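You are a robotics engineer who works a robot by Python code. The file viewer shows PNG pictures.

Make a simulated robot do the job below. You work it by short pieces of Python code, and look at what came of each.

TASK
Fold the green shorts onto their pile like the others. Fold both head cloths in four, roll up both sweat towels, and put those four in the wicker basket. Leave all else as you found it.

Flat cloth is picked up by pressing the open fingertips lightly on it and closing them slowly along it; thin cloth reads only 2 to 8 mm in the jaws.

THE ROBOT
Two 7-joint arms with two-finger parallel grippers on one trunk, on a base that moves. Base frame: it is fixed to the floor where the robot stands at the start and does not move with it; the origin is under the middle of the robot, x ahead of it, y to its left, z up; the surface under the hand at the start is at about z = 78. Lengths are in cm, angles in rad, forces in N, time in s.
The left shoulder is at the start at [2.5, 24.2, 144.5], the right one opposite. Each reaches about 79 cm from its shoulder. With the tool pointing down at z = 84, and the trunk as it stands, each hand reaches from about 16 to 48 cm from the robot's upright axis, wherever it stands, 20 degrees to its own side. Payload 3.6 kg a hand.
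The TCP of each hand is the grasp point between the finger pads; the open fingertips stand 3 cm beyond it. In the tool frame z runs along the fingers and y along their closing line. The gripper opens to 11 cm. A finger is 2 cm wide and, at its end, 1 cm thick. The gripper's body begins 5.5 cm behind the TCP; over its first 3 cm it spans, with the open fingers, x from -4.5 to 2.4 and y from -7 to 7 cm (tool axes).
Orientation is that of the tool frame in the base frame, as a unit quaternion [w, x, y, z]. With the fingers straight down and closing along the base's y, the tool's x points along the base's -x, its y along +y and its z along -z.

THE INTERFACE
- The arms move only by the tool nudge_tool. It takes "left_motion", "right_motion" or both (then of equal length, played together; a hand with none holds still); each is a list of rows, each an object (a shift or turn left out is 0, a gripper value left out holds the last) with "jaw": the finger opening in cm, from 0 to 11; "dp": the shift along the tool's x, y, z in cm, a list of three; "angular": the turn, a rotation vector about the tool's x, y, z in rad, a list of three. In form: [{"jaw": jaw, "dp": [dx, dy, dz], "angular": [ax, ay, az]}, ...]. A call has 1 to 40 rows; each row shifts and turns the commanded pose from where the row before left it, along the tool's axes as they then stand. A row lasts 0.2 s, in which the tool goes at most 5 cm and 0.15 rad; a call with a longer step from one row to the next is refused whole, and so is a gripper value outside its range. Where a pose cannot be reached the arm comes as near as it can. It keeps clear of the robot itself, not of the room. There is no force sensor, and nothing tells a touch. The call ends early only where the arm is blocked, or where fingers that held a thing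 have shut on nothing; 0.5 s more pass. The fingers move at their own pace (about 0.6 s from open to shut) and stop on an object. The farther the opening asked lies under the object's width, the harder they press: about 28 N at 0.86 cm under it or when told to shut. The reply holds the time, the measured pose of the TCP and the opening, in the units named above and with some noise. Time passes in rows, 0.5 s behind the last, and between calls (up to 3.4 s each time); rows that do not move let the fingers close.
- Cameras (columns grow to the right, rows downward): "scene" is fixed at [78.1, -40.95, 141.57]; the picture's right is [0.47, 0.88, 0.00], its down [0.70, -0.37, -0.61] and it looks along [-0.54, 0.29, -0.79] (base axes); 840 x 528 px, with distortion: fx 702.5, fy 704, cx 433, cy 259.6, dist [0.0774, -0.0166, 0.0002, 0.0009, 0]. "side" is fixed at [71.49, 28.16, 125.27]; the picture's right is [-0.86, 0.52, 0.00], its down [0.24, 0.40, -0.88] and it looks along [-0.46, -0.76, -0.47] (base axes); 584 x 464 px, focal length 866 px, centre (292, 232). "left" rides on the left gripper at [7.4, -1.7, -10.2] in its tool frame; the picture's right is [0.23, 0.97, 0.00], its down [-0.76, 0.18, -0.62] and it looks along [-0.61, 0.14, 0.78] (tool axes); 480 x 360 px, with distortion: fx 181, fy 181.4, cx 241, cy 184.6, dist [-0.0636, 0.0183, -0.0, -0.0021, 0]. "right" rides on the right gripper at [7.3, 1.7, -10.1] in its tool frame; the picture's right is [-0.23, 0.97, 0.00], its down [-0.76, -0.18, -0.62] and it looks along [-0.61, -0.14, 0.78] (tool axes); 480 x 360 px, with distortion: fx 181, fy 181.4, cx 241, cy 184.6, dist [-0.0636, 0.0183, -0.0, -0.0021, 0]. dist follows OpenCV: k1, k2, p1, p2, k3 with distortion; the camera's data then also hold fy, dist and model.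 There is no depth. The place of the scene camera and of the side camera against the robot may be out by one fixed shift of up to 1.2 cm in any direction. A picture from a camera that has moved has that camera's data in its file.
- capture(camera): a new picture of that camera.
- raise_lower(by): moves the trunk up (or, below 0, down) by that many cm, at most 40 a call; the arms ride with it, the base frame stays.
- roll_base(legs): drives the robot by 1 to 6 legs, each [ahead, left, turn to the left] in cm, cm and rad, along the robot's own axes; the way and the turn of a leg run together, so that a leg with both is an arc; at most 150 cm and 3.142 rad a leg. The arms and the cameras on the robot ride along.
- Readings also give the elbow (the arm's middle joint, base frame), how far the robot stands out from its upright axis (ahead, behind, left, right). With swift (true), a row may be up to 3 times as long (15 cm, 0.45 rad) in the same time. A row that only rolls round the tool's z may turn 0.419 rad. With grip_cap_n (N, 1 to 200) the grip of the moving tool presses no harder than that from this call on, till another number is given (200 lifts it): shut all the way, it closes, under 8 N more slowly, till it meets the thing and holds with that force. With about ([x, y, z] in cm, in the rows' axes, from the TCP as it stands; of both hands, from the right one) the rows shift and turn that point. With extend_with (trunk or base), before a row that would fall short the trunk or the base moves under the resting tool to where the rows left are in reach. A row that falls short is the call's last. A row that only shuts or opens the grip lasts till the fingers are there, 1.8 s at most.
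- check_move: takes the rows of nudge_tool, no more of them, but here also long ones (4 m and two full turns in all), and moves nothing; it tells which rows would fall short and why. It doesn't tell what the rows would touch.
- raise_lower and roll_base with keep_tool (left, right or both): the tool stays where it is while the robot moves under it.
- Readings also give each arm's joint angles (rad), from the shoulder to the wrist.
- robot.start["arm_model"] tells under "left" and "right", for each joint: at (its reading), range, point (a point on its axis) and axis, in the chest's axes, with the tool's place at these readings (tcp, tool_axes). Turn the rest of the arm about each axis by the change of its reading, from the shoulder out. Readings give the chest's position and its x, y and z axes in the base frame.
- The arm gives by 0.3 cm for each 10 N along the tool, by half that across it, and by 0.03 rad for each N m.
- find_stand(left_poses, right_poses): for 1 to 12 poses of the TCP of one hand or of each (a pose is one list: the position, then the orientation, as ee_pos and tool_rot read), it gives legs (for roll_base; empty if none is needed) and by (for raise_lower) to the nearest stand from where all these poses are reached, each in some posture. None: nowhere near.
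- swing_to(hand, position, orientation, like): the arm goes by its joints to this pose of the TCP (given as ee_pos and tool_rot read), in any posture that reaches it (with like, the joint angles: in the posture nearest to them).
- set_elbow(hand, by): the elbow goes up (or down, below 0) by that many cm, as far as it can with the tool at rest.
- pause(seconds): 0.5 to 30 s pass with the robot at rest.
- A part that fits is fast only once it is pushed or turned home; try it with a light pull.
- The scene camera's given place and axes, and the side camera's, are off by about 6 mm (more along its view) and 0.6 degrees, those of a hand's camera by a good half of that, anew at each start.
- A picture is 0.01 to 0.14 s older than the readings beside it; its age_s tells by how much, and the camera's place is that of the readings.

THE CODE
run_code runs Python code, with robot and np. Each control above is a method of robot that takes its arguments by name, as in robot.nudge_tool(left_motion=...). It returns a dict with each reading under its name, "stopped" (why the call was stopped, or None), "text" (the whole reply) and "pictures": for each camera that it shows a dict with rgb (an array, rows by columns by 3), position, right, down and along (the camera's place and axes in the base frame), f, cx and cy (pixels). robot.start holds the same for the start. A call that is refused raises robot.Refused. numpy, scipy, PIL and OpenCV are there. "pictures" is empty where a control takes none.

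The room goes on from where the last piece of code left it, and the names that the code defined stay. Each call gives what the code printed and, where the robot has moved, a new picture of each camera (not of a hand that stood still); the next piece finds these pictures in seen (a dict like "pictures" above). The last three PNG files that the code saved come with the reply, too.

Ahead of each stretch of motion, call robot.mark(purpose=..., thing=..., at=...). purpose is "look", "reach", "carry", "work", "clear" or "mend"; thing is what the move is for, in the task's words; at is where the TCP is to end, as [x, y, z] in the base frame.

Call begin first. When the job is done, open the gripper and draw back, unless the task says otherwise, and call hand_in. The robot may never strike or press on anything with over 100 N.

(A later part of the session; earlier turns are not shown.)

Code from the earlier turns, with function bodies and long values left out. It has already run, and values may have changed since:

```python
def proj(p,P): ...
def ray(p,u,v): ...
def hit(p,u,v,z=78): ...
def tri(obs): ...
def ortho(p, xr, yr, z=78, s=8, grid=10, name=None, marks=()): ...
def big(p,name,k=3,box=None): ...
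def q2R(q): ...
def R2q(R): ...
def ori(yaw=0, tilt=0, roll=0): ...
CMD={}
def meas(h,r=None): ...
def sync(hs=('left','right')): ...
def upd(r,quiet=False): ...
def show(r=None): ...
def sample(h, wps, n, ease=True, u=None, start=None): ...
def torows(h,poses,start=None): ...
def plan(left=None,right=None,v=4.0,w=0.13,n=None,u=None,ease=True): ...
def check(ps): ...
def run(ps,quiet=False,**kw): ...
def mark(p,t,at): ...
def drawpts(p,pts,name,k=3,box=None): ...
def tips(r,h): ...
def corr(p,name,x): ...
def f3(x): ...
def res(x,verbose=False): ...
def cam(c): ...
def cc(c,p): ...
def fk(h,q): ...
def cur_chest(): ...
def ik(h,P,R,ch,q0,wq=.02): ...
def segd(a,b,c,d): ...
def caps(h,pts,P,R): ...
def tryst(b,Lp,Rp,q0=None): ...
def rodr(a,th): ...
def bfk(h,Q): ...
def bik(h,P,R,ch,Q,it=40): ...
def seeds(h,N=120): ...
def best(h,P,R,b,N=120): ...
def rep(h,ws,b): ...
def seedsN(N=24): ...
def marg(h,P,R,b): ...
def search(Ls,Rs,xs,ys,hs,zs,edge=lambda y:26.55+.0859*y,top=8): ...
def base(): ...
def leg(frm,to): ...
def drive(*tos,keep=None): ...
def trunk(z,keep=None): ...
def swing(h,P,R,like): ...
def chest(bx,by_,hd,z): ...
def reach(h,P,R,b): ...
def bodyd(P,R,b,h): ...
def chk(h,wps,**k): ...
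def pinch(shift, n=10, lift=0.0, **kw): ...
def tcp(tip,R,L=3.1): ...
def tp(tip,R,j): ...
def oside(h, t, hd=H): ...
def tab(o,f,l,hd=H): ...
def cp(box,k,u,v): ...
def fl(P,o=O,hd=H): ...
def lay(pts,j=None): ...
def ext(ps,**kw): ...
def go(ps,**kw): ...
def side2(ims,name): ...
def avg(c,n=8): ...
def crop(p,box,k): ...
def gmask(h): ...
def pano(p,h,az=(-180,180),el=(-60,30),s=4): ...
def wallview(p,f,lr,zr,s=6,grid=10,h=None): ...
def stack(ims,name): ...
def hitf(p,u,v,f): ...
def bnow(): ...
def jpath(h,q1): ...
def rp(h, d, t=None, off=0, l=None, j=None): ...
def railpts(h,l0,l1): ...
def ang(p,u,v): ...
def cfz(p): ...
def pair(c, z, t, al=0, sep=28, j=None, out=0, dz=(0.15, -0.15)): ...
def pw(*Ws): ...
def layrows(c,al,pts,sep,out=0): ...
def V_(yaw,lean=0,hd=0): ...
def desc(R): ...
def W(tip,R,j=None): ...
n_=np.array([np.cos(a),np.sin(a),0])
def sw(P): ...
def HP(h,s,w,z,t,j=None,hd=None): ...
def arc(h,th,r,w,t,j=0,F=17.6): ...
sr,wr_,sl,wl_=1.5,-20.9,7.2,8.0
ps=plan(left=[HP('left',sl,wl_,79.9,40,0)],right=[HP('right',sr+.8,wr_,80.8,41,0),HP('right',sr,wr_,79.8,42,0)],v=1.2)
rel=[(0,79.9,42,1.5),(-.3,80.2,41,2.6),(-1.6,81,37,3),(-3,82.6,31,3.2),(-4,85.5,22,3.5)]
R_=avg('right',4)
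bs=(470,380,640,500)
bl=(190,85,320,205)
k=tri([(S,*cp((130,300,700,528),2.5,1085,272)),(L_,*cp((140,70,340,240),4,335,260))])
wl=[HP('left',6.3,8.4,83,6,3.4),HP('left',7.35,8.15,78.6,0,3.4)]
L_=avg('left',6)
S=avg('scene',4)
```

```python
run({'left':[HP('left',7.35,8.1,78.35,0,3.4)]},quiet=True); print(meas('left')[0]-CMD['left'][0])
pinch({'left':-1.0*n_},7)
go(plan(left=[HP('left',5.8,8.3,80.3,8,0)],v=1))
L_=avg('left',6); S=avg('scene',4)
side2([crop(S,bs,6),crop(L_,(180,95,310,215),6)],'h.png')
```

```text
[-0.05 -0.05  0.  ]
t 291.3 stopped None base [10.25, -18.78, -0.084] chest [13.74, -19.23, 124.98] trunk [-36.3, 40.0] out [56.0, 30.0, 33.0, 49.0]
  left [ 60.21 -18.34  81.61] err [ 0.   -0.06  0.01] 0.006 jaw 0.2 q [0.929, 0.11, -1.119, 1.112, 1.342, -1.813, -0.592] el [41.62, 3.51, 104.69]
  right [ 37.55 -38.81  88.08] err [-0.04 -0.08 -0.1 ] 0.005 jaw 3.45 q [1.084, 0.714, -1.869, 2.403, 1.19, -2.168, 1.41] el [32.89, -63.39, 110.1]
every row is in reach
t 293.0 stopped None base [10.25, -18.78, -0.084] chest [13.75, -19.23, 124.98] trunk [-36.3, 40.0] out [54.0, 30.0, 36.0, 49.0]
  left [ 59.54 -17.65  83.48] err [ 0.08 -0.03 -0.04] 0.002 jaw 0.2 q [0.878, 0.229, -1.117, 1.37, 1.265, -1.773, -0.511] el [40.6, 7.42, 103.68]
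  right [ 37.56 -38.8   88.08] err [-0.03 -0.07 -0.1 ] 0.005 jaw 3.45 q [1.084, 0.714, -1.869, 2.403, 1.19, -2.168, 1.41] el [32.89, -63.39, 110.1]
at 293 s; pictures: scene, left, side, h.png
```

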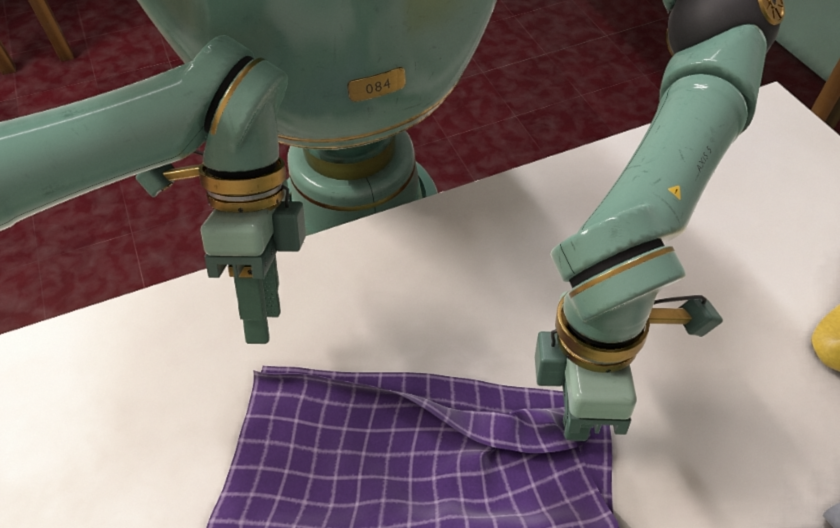

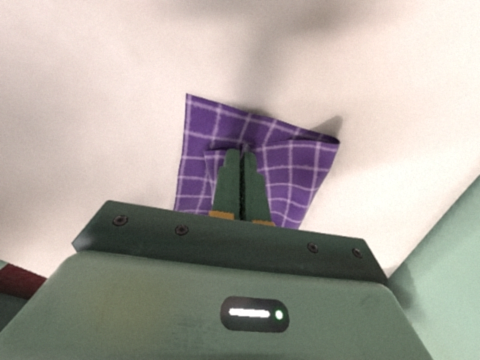

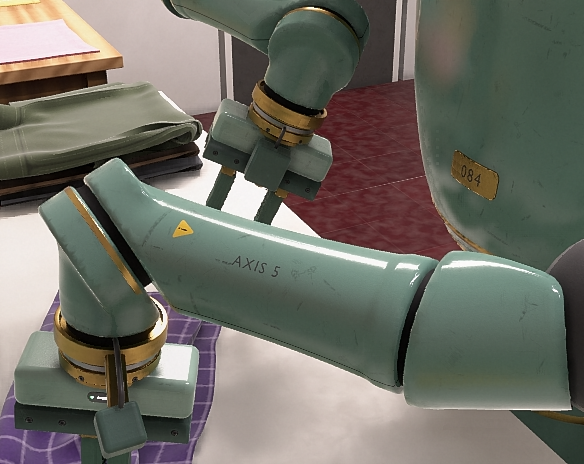

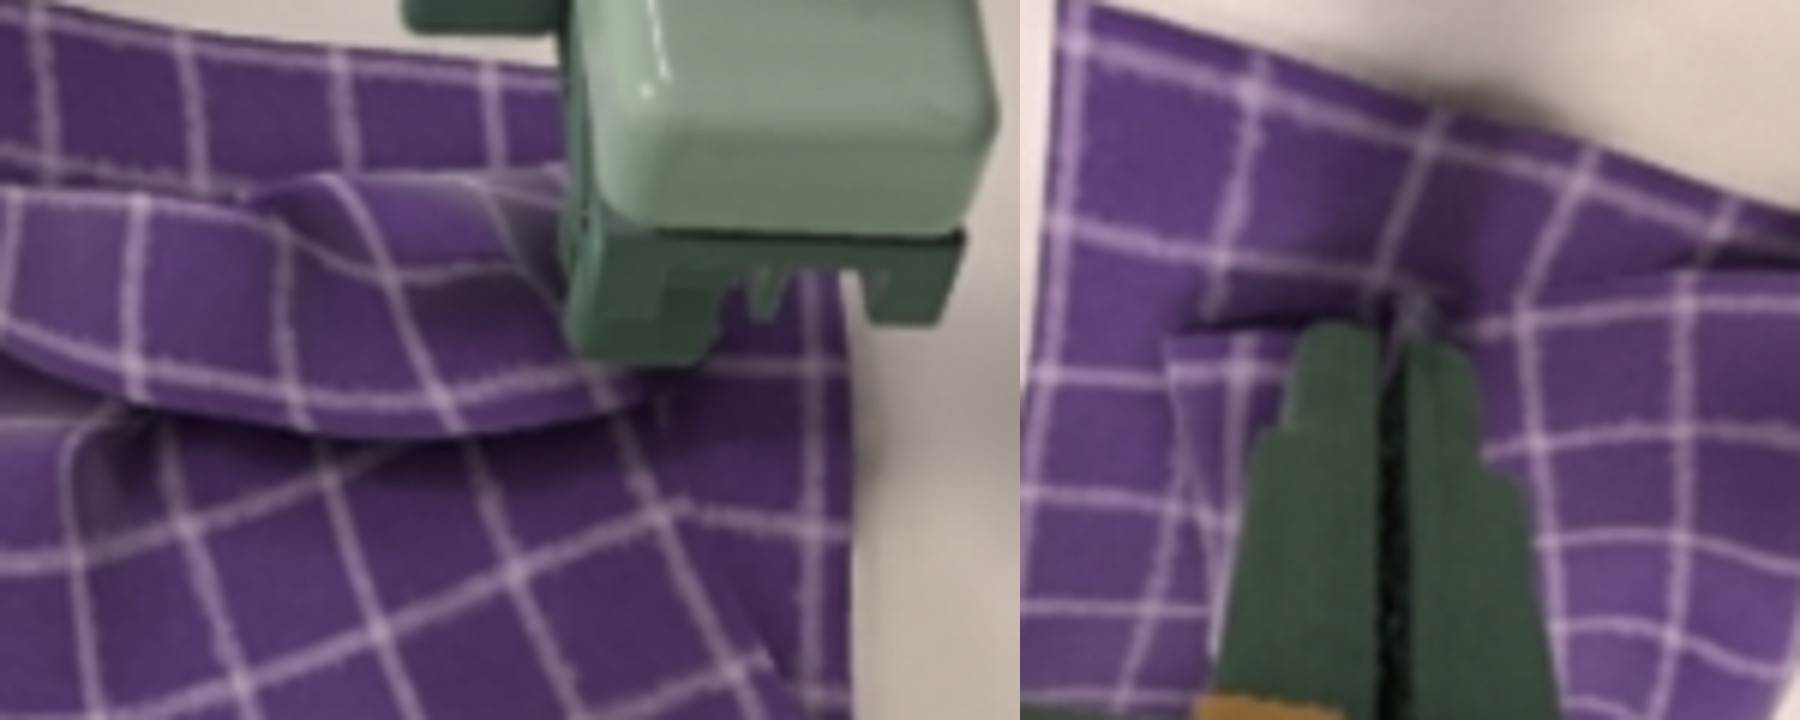

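```python
wl=[HP('left',5.2,9.4,82.8,18,0),HP('left',4.2,10.8,82.4,32,0),HP('left',3.7,11.3,80.6,40,0)]
mark('mend','purple head cloth',wl[-1][0]); go(plan(left=wl,v=1.2))
L_=avg('left',6); S=avg('scene',4)
side2([crop(S,(380,350,650,528),4),crop(L_,(150,70,328,248),4)],'h.png')
```

```text
every row is in reach
t 295.3 stopped None base [10.25, -18.78, -0.084] chest [13.72, -19.2, 124.98] trunk [-36.3, 40.0] out [50.0, 30.0, 46.0, 49.0]
  left [ 57.82 -13.12  83.13] err [0.04 0.08 0.01] 0.005 jaw 0.2 q [0.583, 0.564, -1.103, 1.805, 0.552, -1.143, -0.525] el [32.91, 17.98, 100.9]
  right [ 37.54 -38.79  88.1 ] err [-0.05 -0.06 -0.08] 0.005 jaw 3.45 q [1.084, 0.714, -1.869, 2.403, 1.19, -2.168, 1.41] el [32.89, -63.39, 110.1]
at 295 s; pictures: scene, left, side, h.png
```

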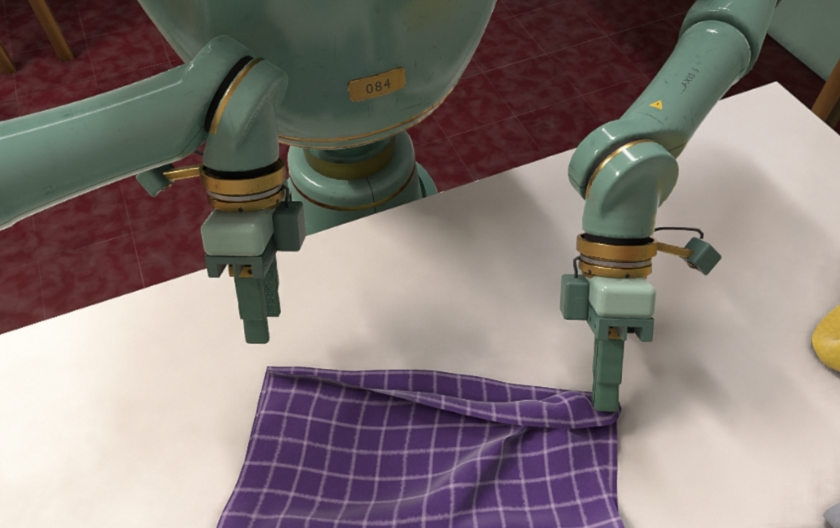

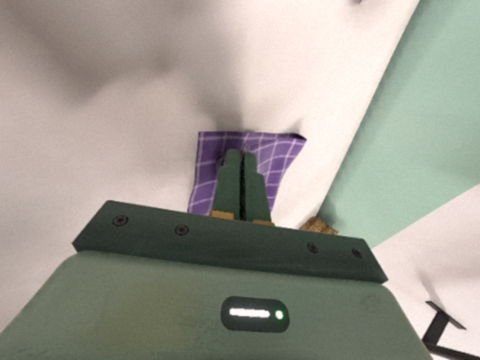

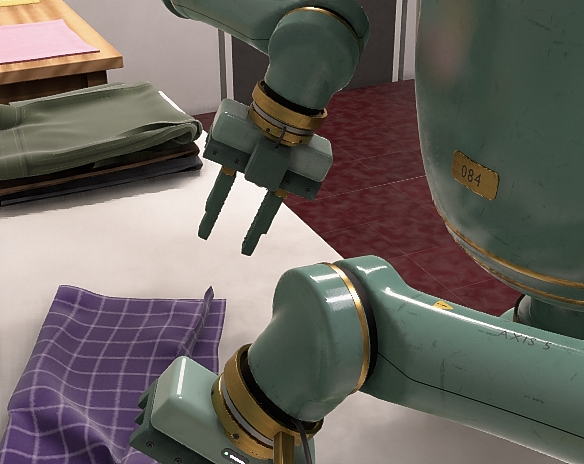

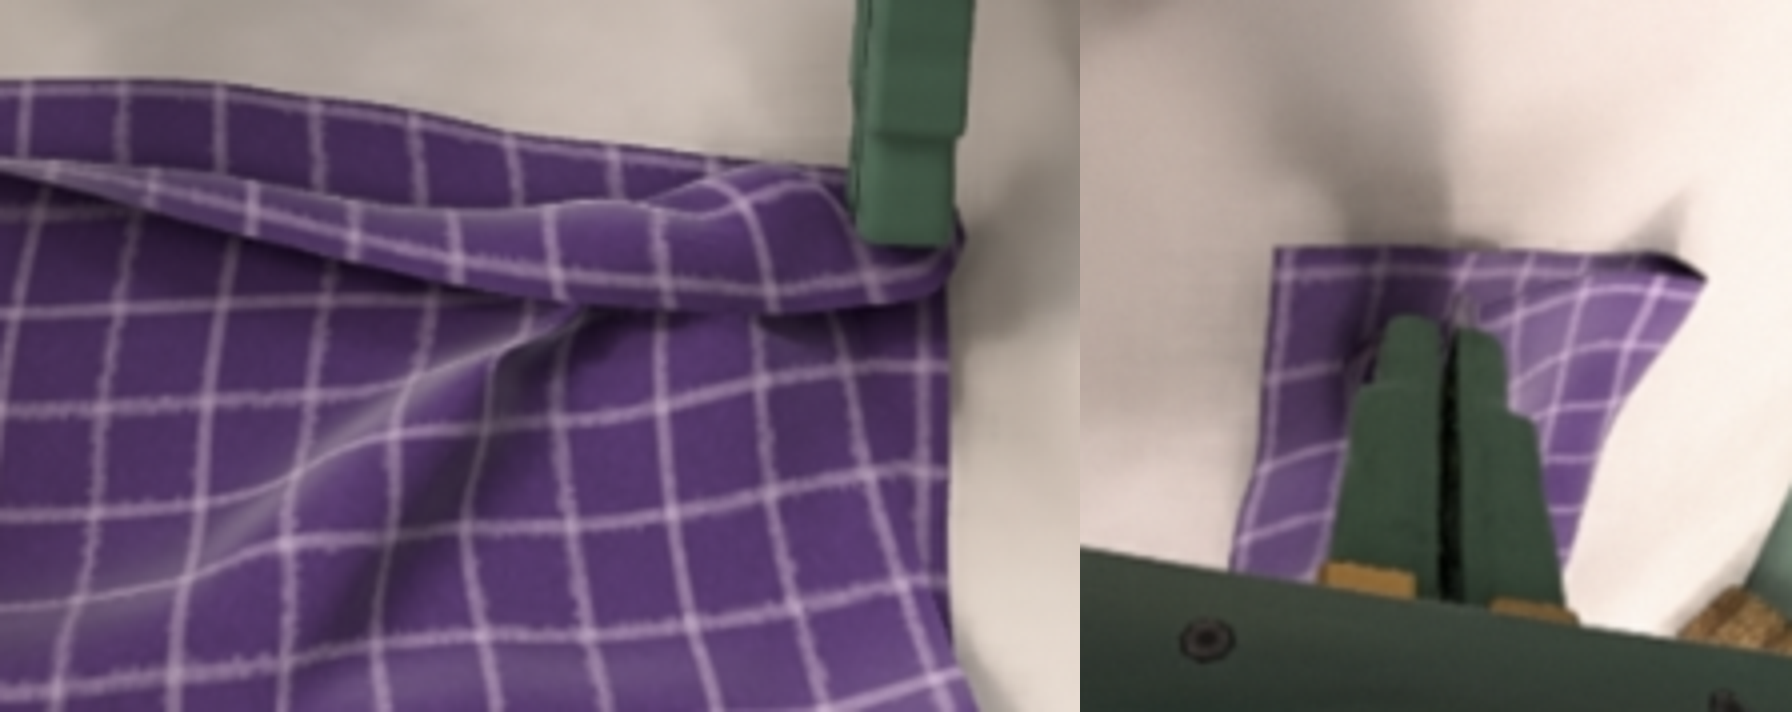

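```python
wl=[HP('left',3.6,11.2,80.2,30,0.0),HP('left',4.3,11.1,80.2,20,1.8),HP('left',5.6,10.8,80.0,8,4.2),HP('left',6.0,10.3,79.2,2,5)]
go(plan(left=wl,v=1.0,w=.1))
L_=avg('left',6); S=avg('scene',4)
side2([crop(S,(380,350,650,528),4),crop(L_,(150,70,328,248),4)],'h.png')
```

```text
every row is in reach
t 297.7 stopped None base [10.25, -18.78, -0.084] chest [13.74, -19.23, 124.98] trunk [-36.3, 40.0] out [56.0, 30.0, 35.0, 49.0]
  left [ 60.96 -16.14  82.38] err [ 0.05  0.01 -0.07] 0.003 jaw 5.1 q [0.932, 0.19, -1.126, 1.197, 1.36, -1.799, -0.588] el [41.69, 6.1, 104.91]
  right [ 37.55 -38.8   88.08] err [-0.04 -0.07 -0.1 ] 0.005 jaw 3.45 q [1.084, 0.714, -1.869, 2.403, 1.19, -2.168, 1.41] el [32.89, -63.39, 110.1]
at 298 s; pictures: scene, left, side, h.png
```

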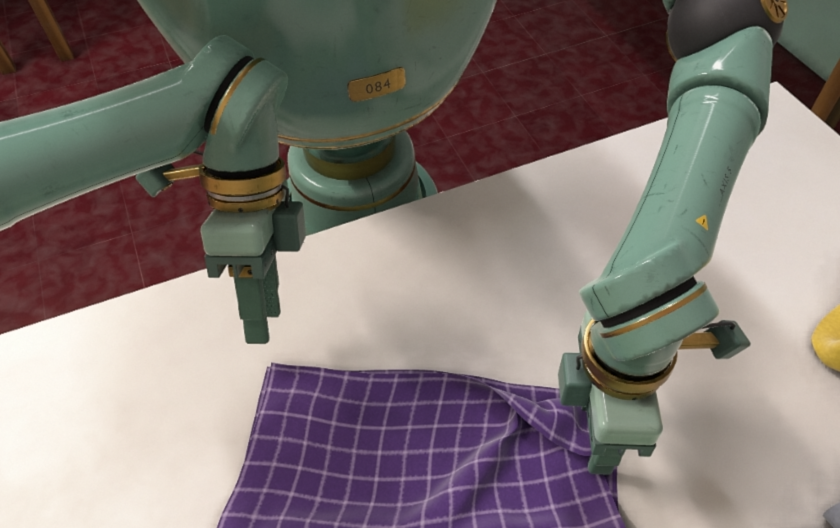

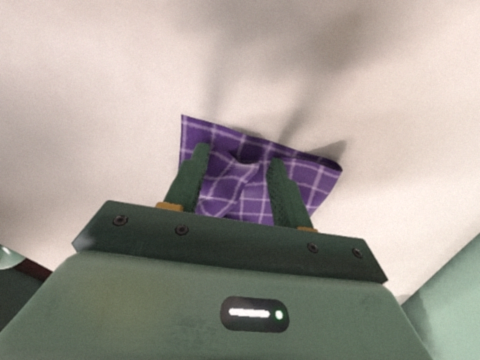

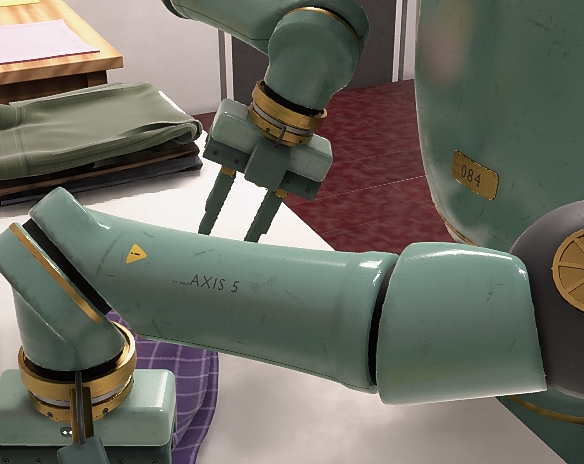

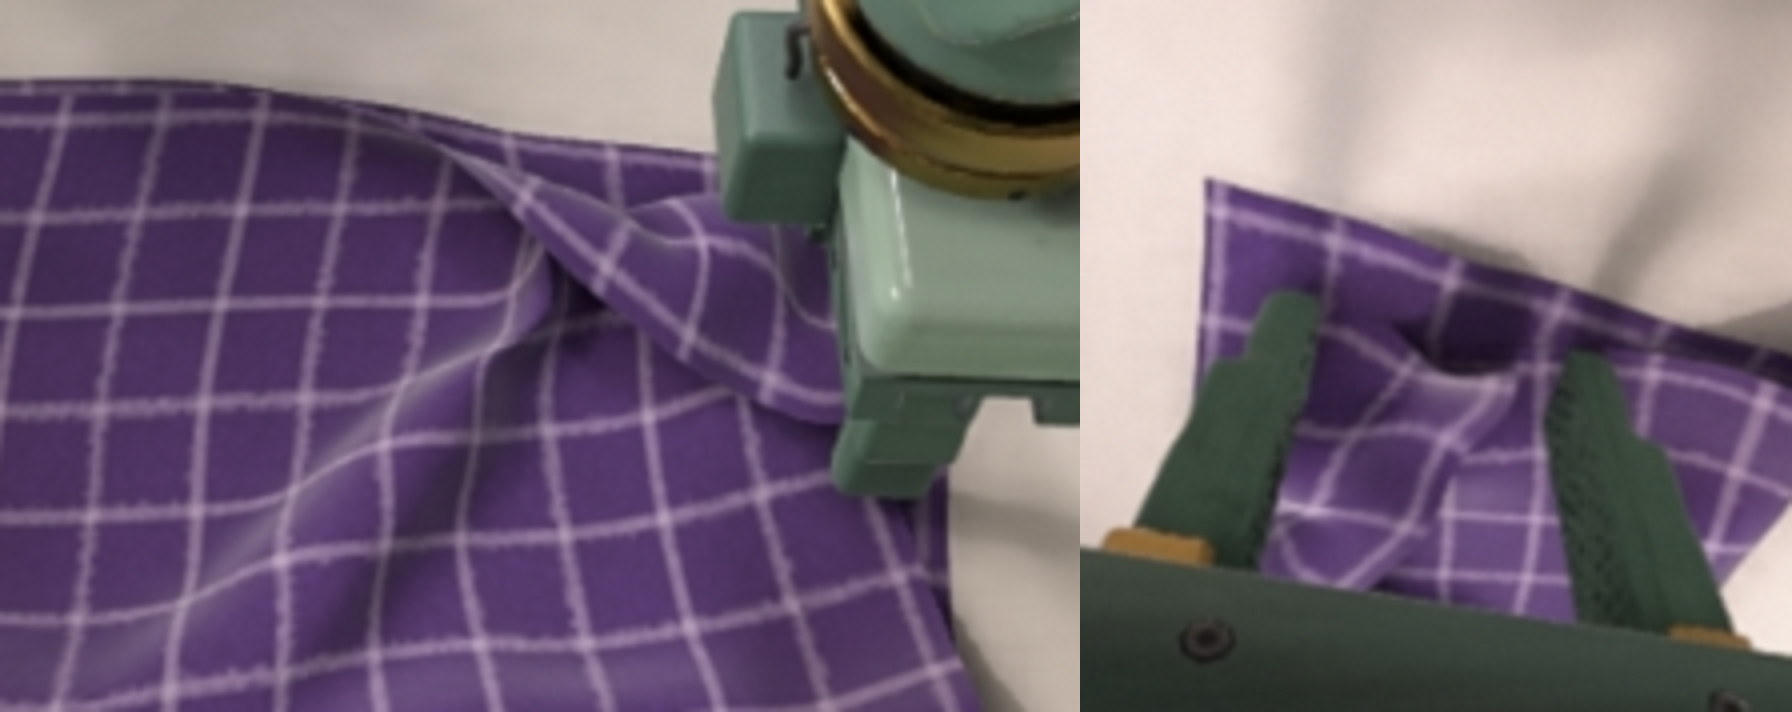

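```python
wl=[HP('left',5.0,9.6,78.9,0,5),HP('left',1.0,9.6,78.9,0,5),HP('left',-2.5,10.2,79.0,0,5)]
go(plan(left=wl,v=.9,w=.1))
L_=avg('left',6); S=avg('scene',4)
side2([crop(S,(380,350,650,528),4),crop(L_,(190,70,368,248),4)],'h.png')
```

```text
every row is in reach
t 301.0 stopped None base [10.25, -18.78, -0.084] chest [13.74, -19.22, 124.98] trunk [-36.3, 40.0] out [49.0, 30.0, 41.0, 49.0]
  left [ 53.63 -12.04  82.19] err [ 0.05  0.01 -0.06] 0.004 jaw 5.1 q [0.815, 0.401, -1.166, 1.59, 1.426, -1.922, -0.367] el [38.8, 12.69, 103.21]
  right [ 37.55 -38.8   88.09] err [-0.04 -0.07 -0.09] 0.005 jaw 3.45 q [1.084, 0.714, -1.869, 2.403, 1.19, -2.168, 1.41] el [32.89, -63.39, 110.1]
at 301 s; pictures: scene, left, side, h.png
```

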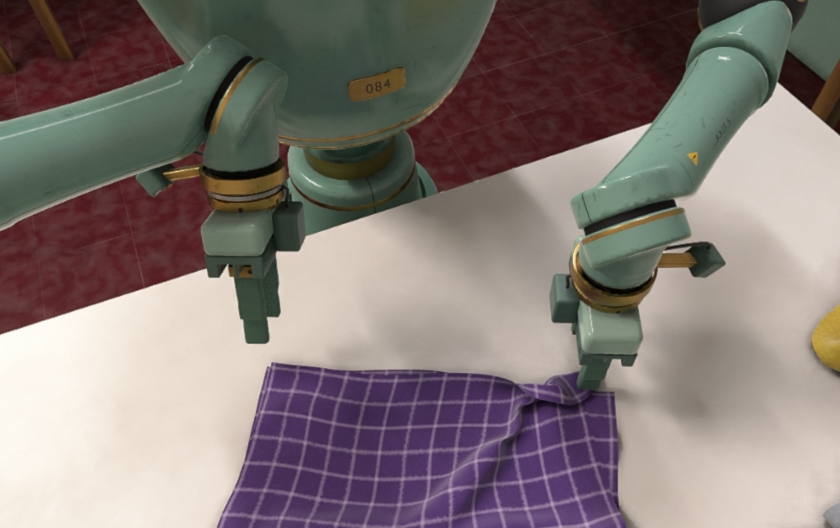

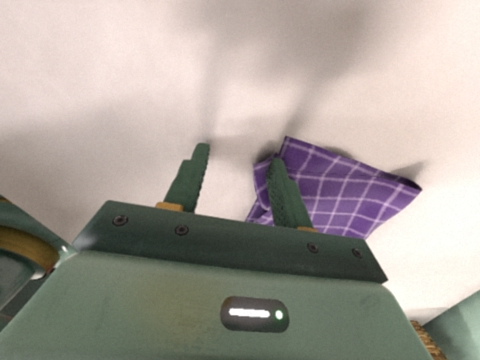

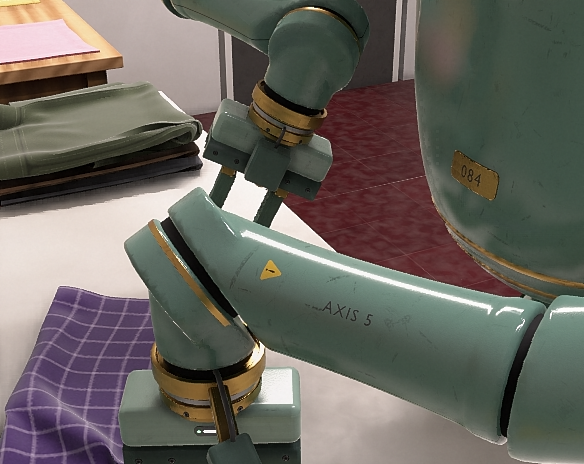

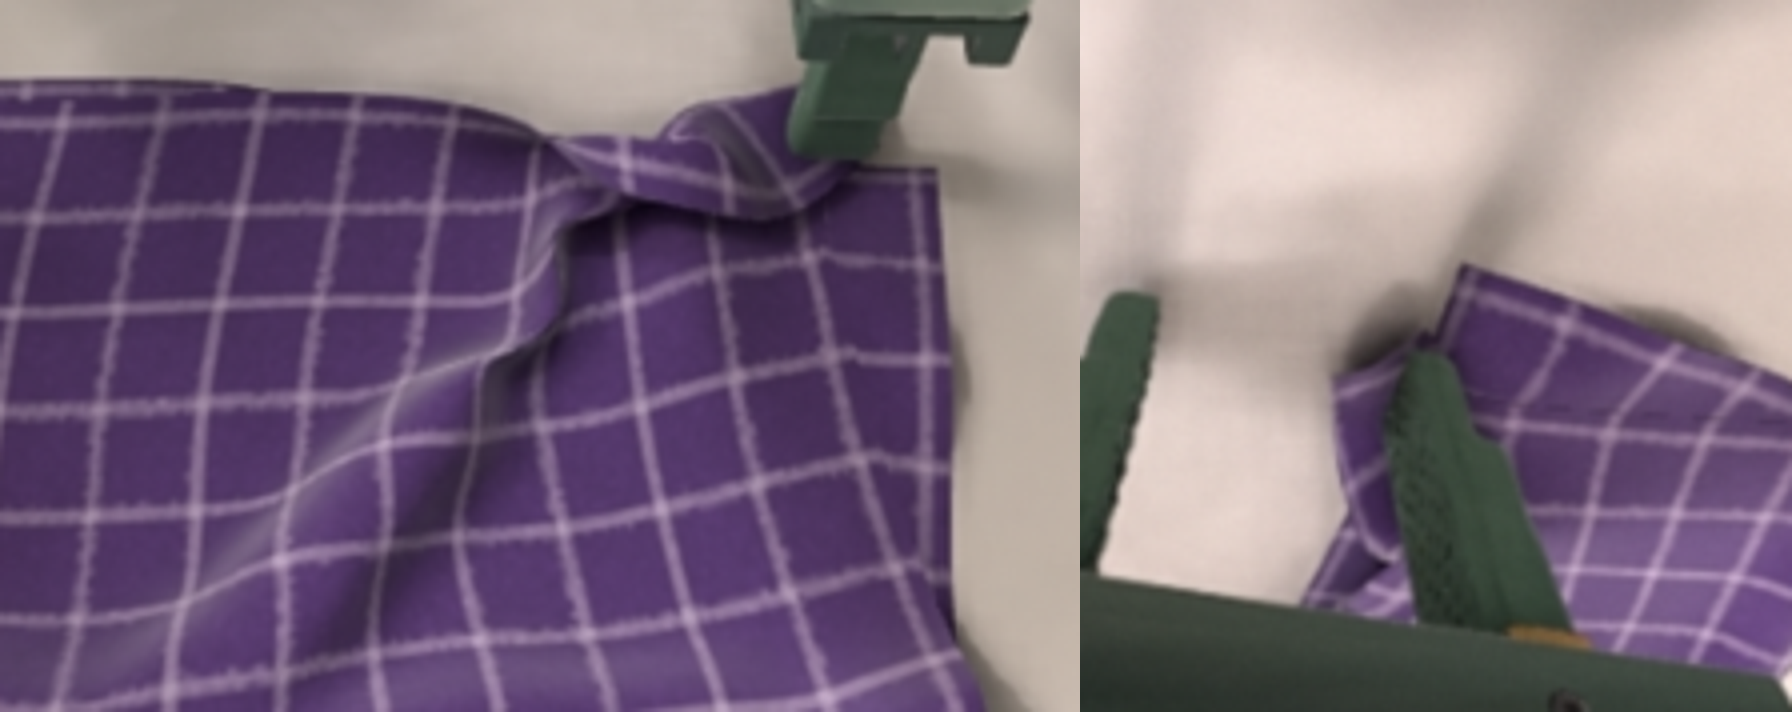

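```python
L_=avg('left',12); S=avg('scene',10); R_=avg('right',6)
side2([crop(S,(490,350,630,450),7),crop(L_,(225,120,325,230),7*100/110)],'h.png')
print('corner',sw(hit(L_,286,136,78.1)),'fold',sw(hit(L_,422,189,78.6)))
D=avg('side',4); print('Rfold',sw(hit(D,60,287,78.6)))
print(sw(hit(S,272,363,78.3)),sw(hit(S,614,392,78.1)))
```

```text
corner [ 1.  12.9 78.1] fold [16.9 11.1 78.6]
Rfold [ 16.  -24.1  78.6]
[ -1.7 -21.6  78.3] [ 0.5 12.9 78.1]
at 301 s; pictures: h.png
```

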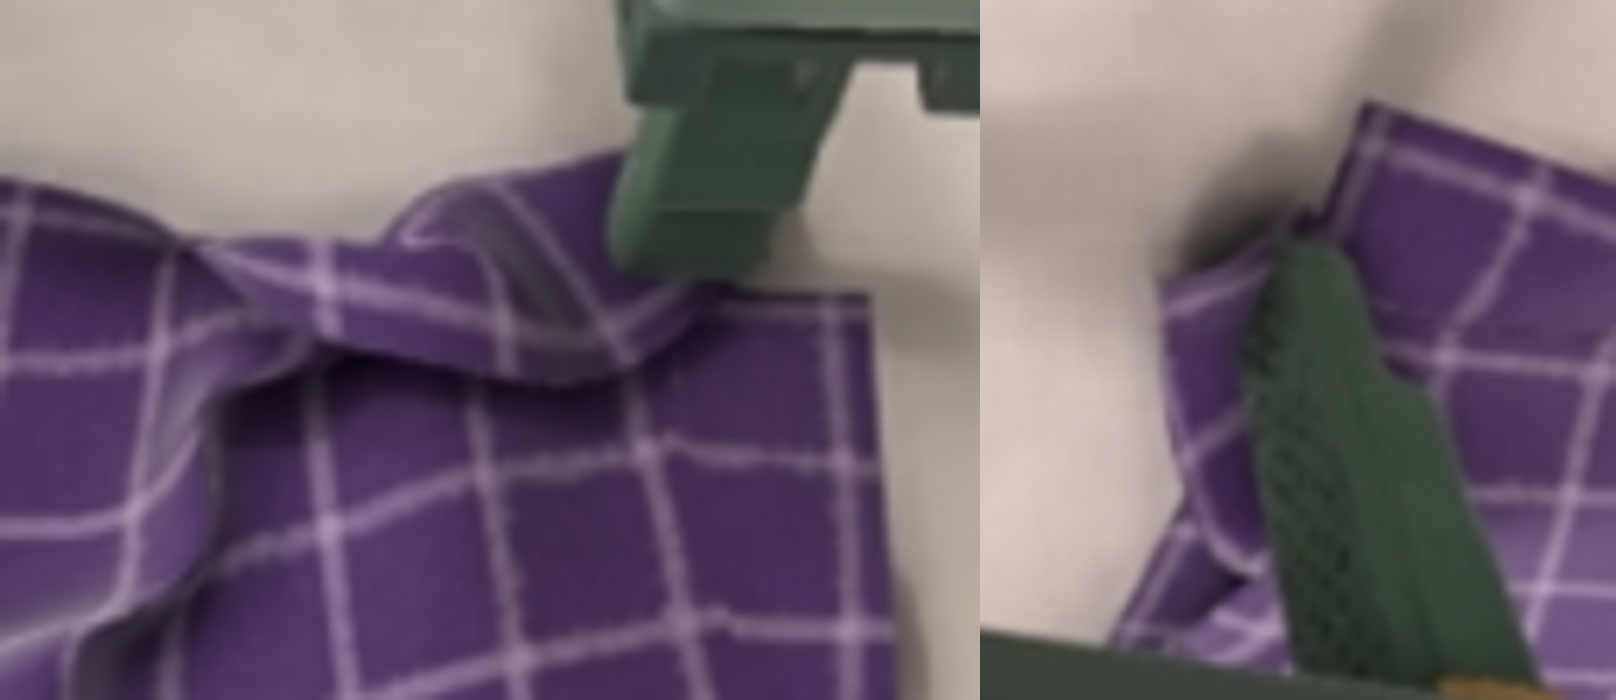

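```python
wl=[HP('left',-2.6,10.2,81.2,0,5),HP('left',-1.5,9.2,82.8,0,5),HP('left',1.0,8.0,82.8,0,5)]
go(plan(left=wl,v=1.5,w=.1))
L_=avg('left',10); S=avg('scene',6)
side2([crop(S,(470,340,650,460),6),crop(L_,(190,95,330,215),6)],'h.png')
```

```text
every row is in reach
t 302.8 stopped None base [10.25, -18.78, -0.084] chest [13.74, -19.23, 124.98] trunk [-36.3, 40.0] out [51.0, 30.0, 38.0, 49.0]
  left [ 55.61 -15.82  86.03] err [ 0.09 -0.12 -0.02] 0.006 jaw 5.1 q [0.927, 0.297, -1.175, 1.518, 1.536, -2.019, -0.288] el [41.41, 9.3, 105.0]
  right [ 37.55 -38.8   88.09] err [-0.04 -0.07 -0.09] 0.005 jaw 3.45 q [1.084, 0.714, -1.869, 2.403, 1.19, -2.168, 1.41] el [32.89, -63.39, 110.1]
at 303 s; pictures: scene, left, side, h.png
```

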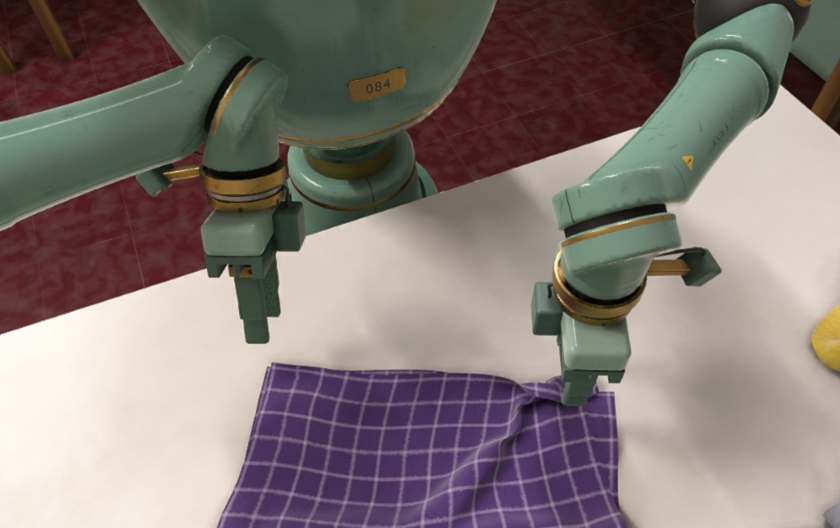

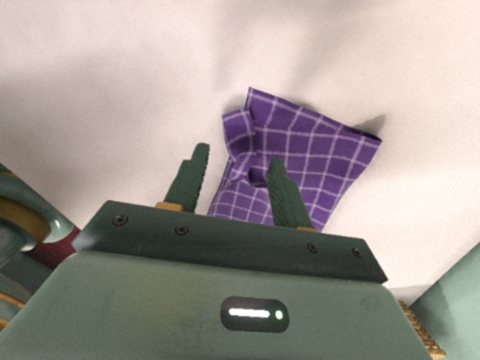

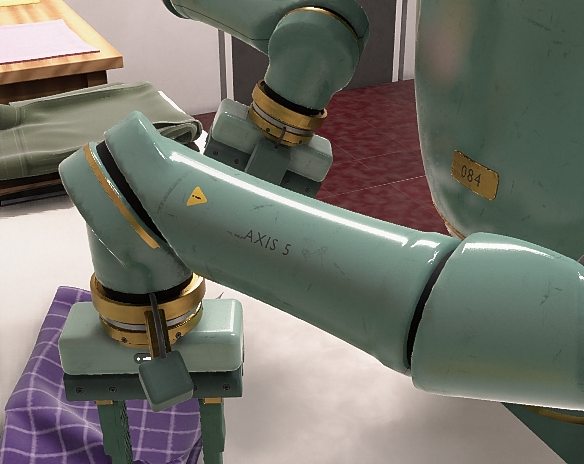

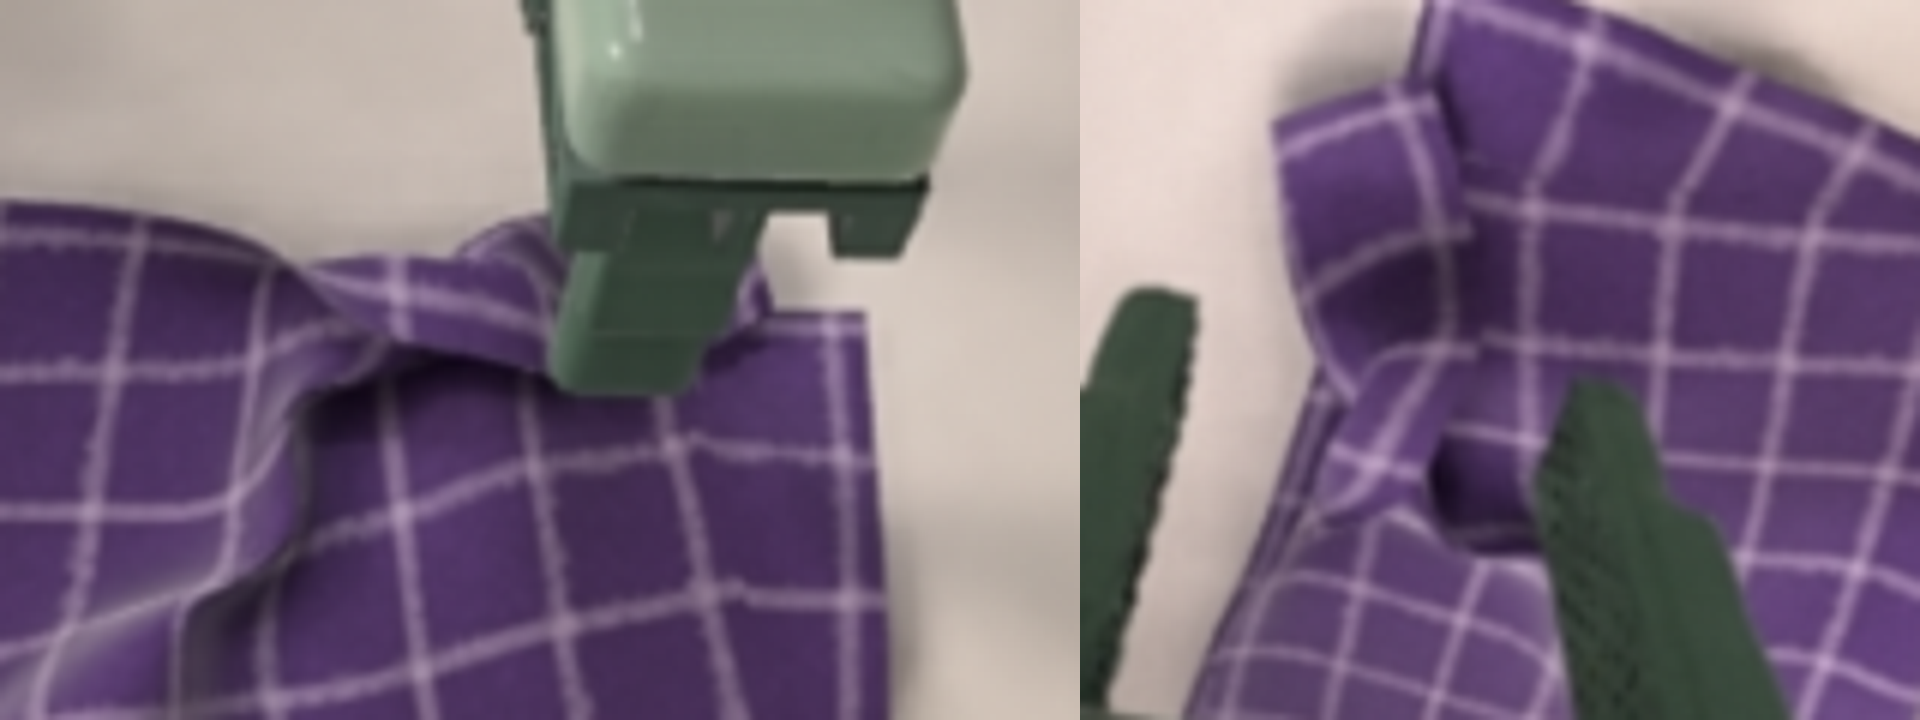

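```python
for a_,b_ in [((598.7,392.2),(249.2,110.3)),((581.4,402.6),(255,134.7)),((562.6,404),(256.3,153.7)),((537,397),(249,175))]:
    k=tri([(S,*a_),(L_,*b_)]); print(sw(k[0]),np.round(k[1],2))
print('crease',sw(hit(L_,222,115.5,78.8)),sw(hit(L_,228,148,78.8)))
```

```text
[ 1.3 11.1 79.4] [0.05 0.05]
[ 2.5  9.2 79.6] [0.08 0.08]
[ 3.   7.4 80.1] [0.02 0.02]
[ 2.7  5.  80.7] [0.13 0.13]
crease [-1.  10.  78.8] [ 0.1  6.7 78.8]
at 303 s; pictures: none, as the robot has not moved
```

```python
ps=plan(left=[HP('left',1.4,7.2,81,0,5),HP('left',1.3,7.0,78.75,0,5)],v=1.2)
for ds,dz,dw in [(-.5,0,0),(-1.0,.35,0),(-1.6,.85,0),(-2.3,1.3,.1),(-3.2,1.6,.3),(-4.2,1.6,.6),(-5.3,1.3,1),(-6.5,1.0,1.5),(-7.5,1.0,2)]:
    ps['left'].append(HP('left',1.3+ds,7+dw,78.75+dz,0,5))
go(ps)
L_=avg('left',8); S=avg('scene',6)
side2([crop(S,(470,340,650,460),6),crop(L_,(220,95,360,215),6)],'h.png')
```

```text
every row is in reach
t 306.0 stopped None base [10.25, -18.78, -0.084] chest [13.72, -19.2, 124.98] trunk [-36.3, 40.0] out [45.0, 30.0, 43.0, 49.0]
  left [ 49.86 -11.24  83.06] err [0.08 0.01 0.06] 0.002 jaw 5.1 q [0.791, 0.478, -1.211, 1.768, 1.449, -1.958, -0.237] el [37.81, 15.0, 103.19]
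  right [ 37.54 -38.79  88.1 ] err [-0.05 -0.06 -0.08] 0.005 jaw 3.45 q [1.084, 0.714, -1.869, 2.403, 1.19, -2.168, 1.41] el [32.89, -63.39, 110.1]
at 306 s; pictures: scene, left, side, h.png
```

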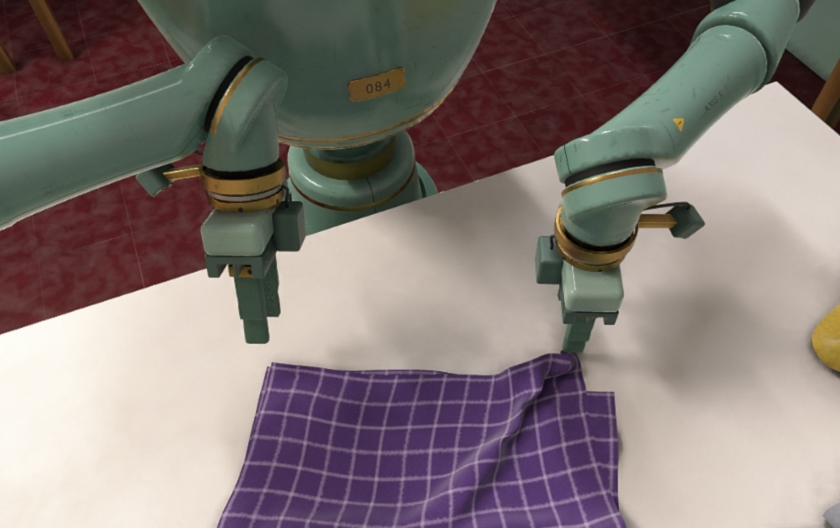

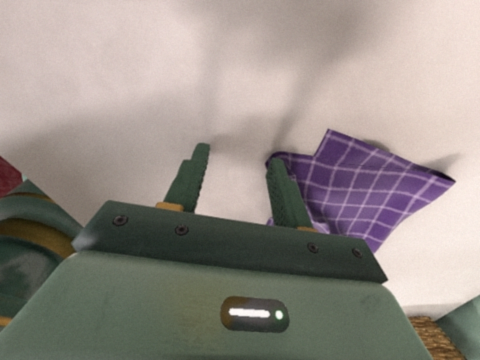

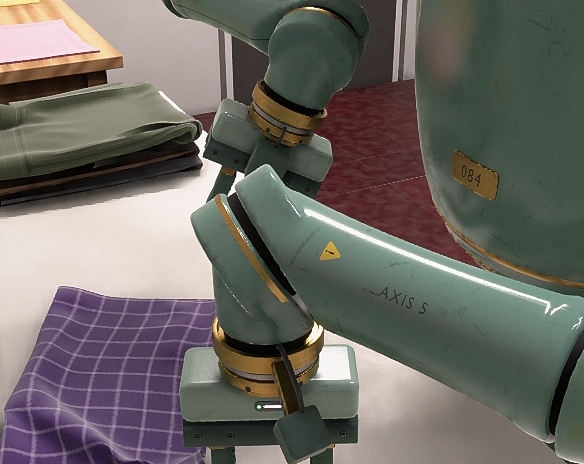

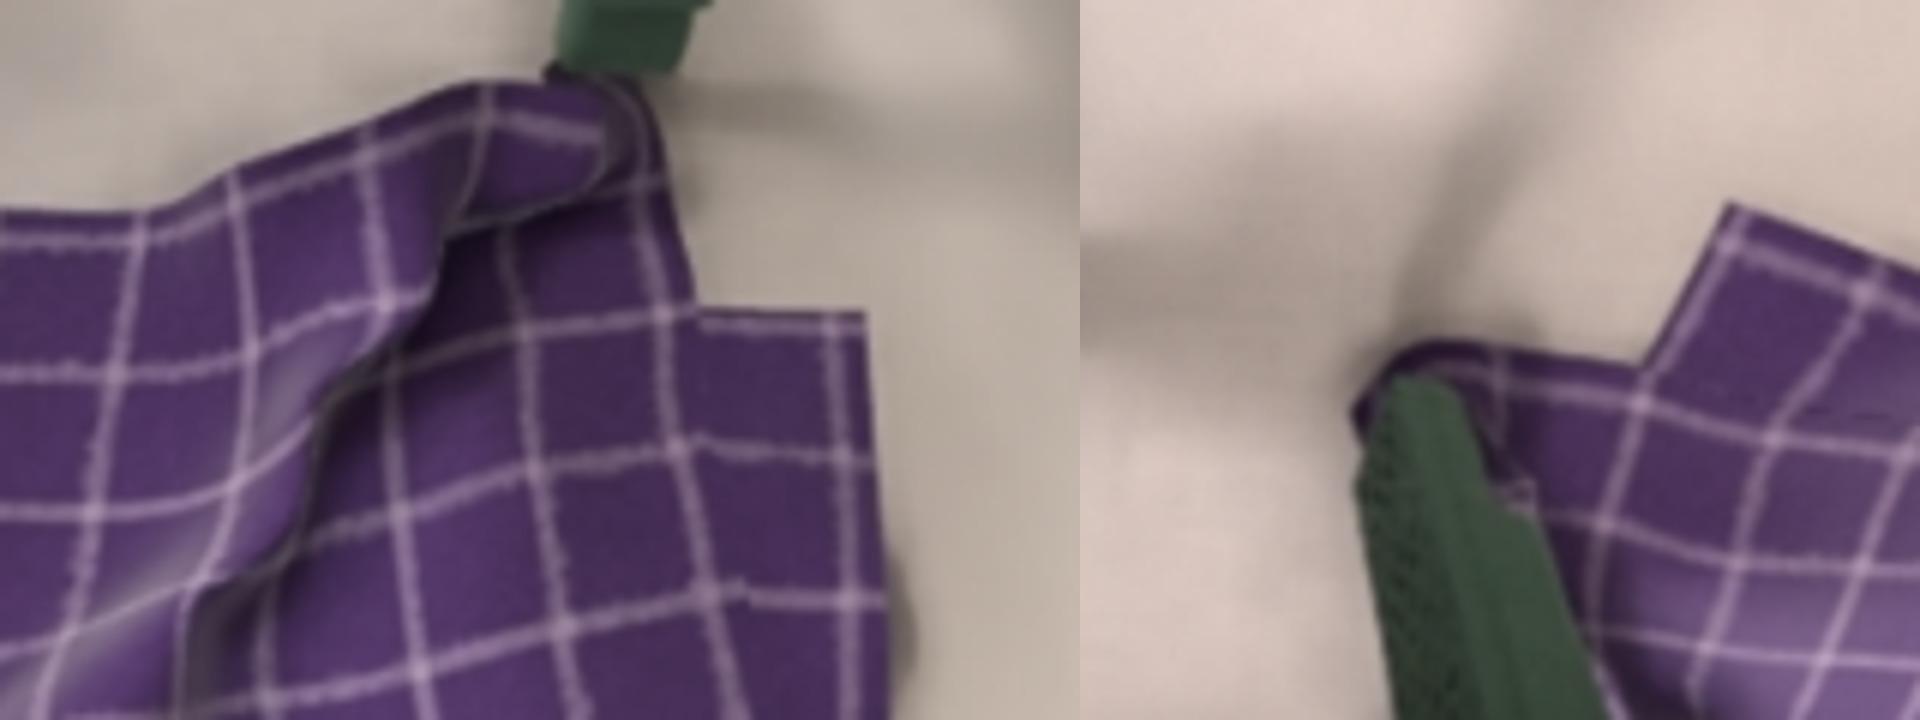

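```python
wl=[HP('left',-6.6,9.2,81.3,0,5),HP('left',-5.3,8.6,83,0,4.6),HP('left',-3.2,8.0,82.8,0,4.3)]
go(plan(left=wl,v=1.5,w=.1))
L_=avg('left',10); S=avg('scene',6)
side2([crop(S,(470,320,650,440),6),crop(L_,(200,85,420,205),6)],'h.png')
```

```text
every row is in reach
t 307.6 stopped None base [10.25, -18.78, -0.084] chest [13.75, -19.22, 124.93] trunk [-36.3, 40.0] out [47.0, 30.0, 41.0, 49.0]
  left [ 51.96 -13.63  86.03] err [ 0.08 -0.02 -0.02] 0.005 jaw 4.39 q [0.871, 0.403, -1.192, 1.717, 1.552, -2.053, -0.185] el [39.9, 12.6, 104.21]
  right [ 37.55 -38.8   88.09] err [-0.04 -0.07 -0.09] 0.003 jaw 3.45 q [1.084, 0.714, -1.869, 2.405, 1.192, -2.171, 1.412] el [32.89, -63.39, 110.1]
at 308 s; pictures: scene, left, side
```

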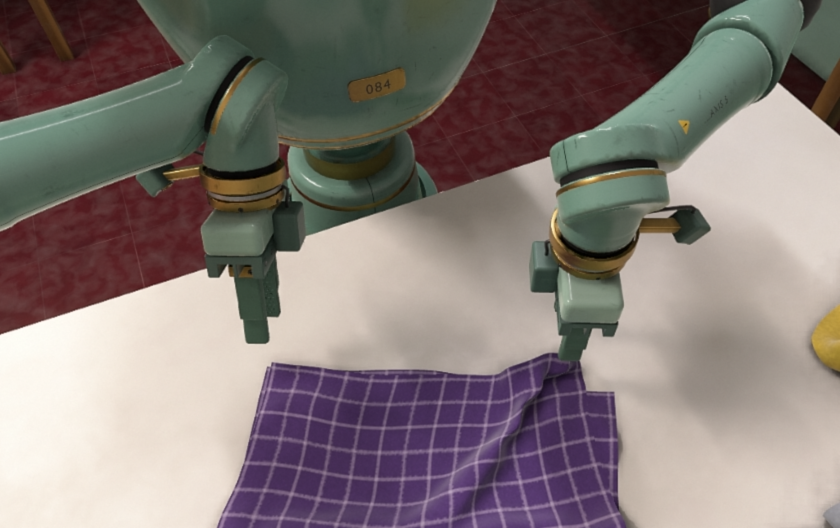

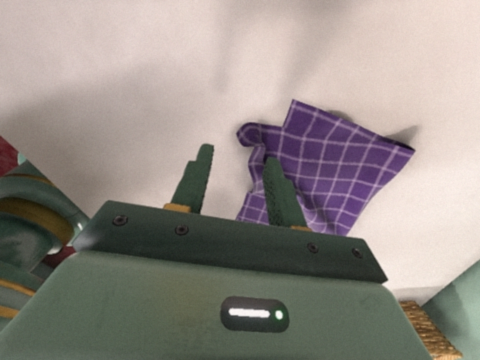

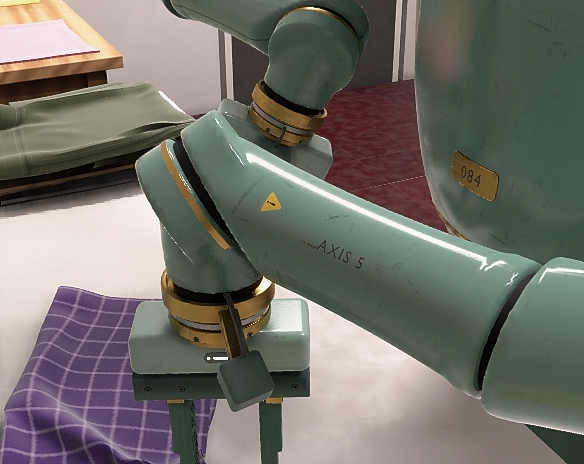

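```python
L_=avg('left',16)
big(L_,'l.png',9,(215,90,345,200))
big(S,'s.png',9,(490,325,630,425))
print('corner',sw(hit(L_,293,99,78.1)),'fold',sw(hit(L_,416,151,78.6)),'tip',sw(hit(L_,237,135,78.8)),sw(hit(L_,283,127,78.3)))
```

```text
corner [ 1.  12.9 78.1] fold [16.7 11.3 78.6] tip [-3.5  8.4 78.8] [ 1.  10.1 78.3]
at 308 s; pictures: l.png, s.png
```

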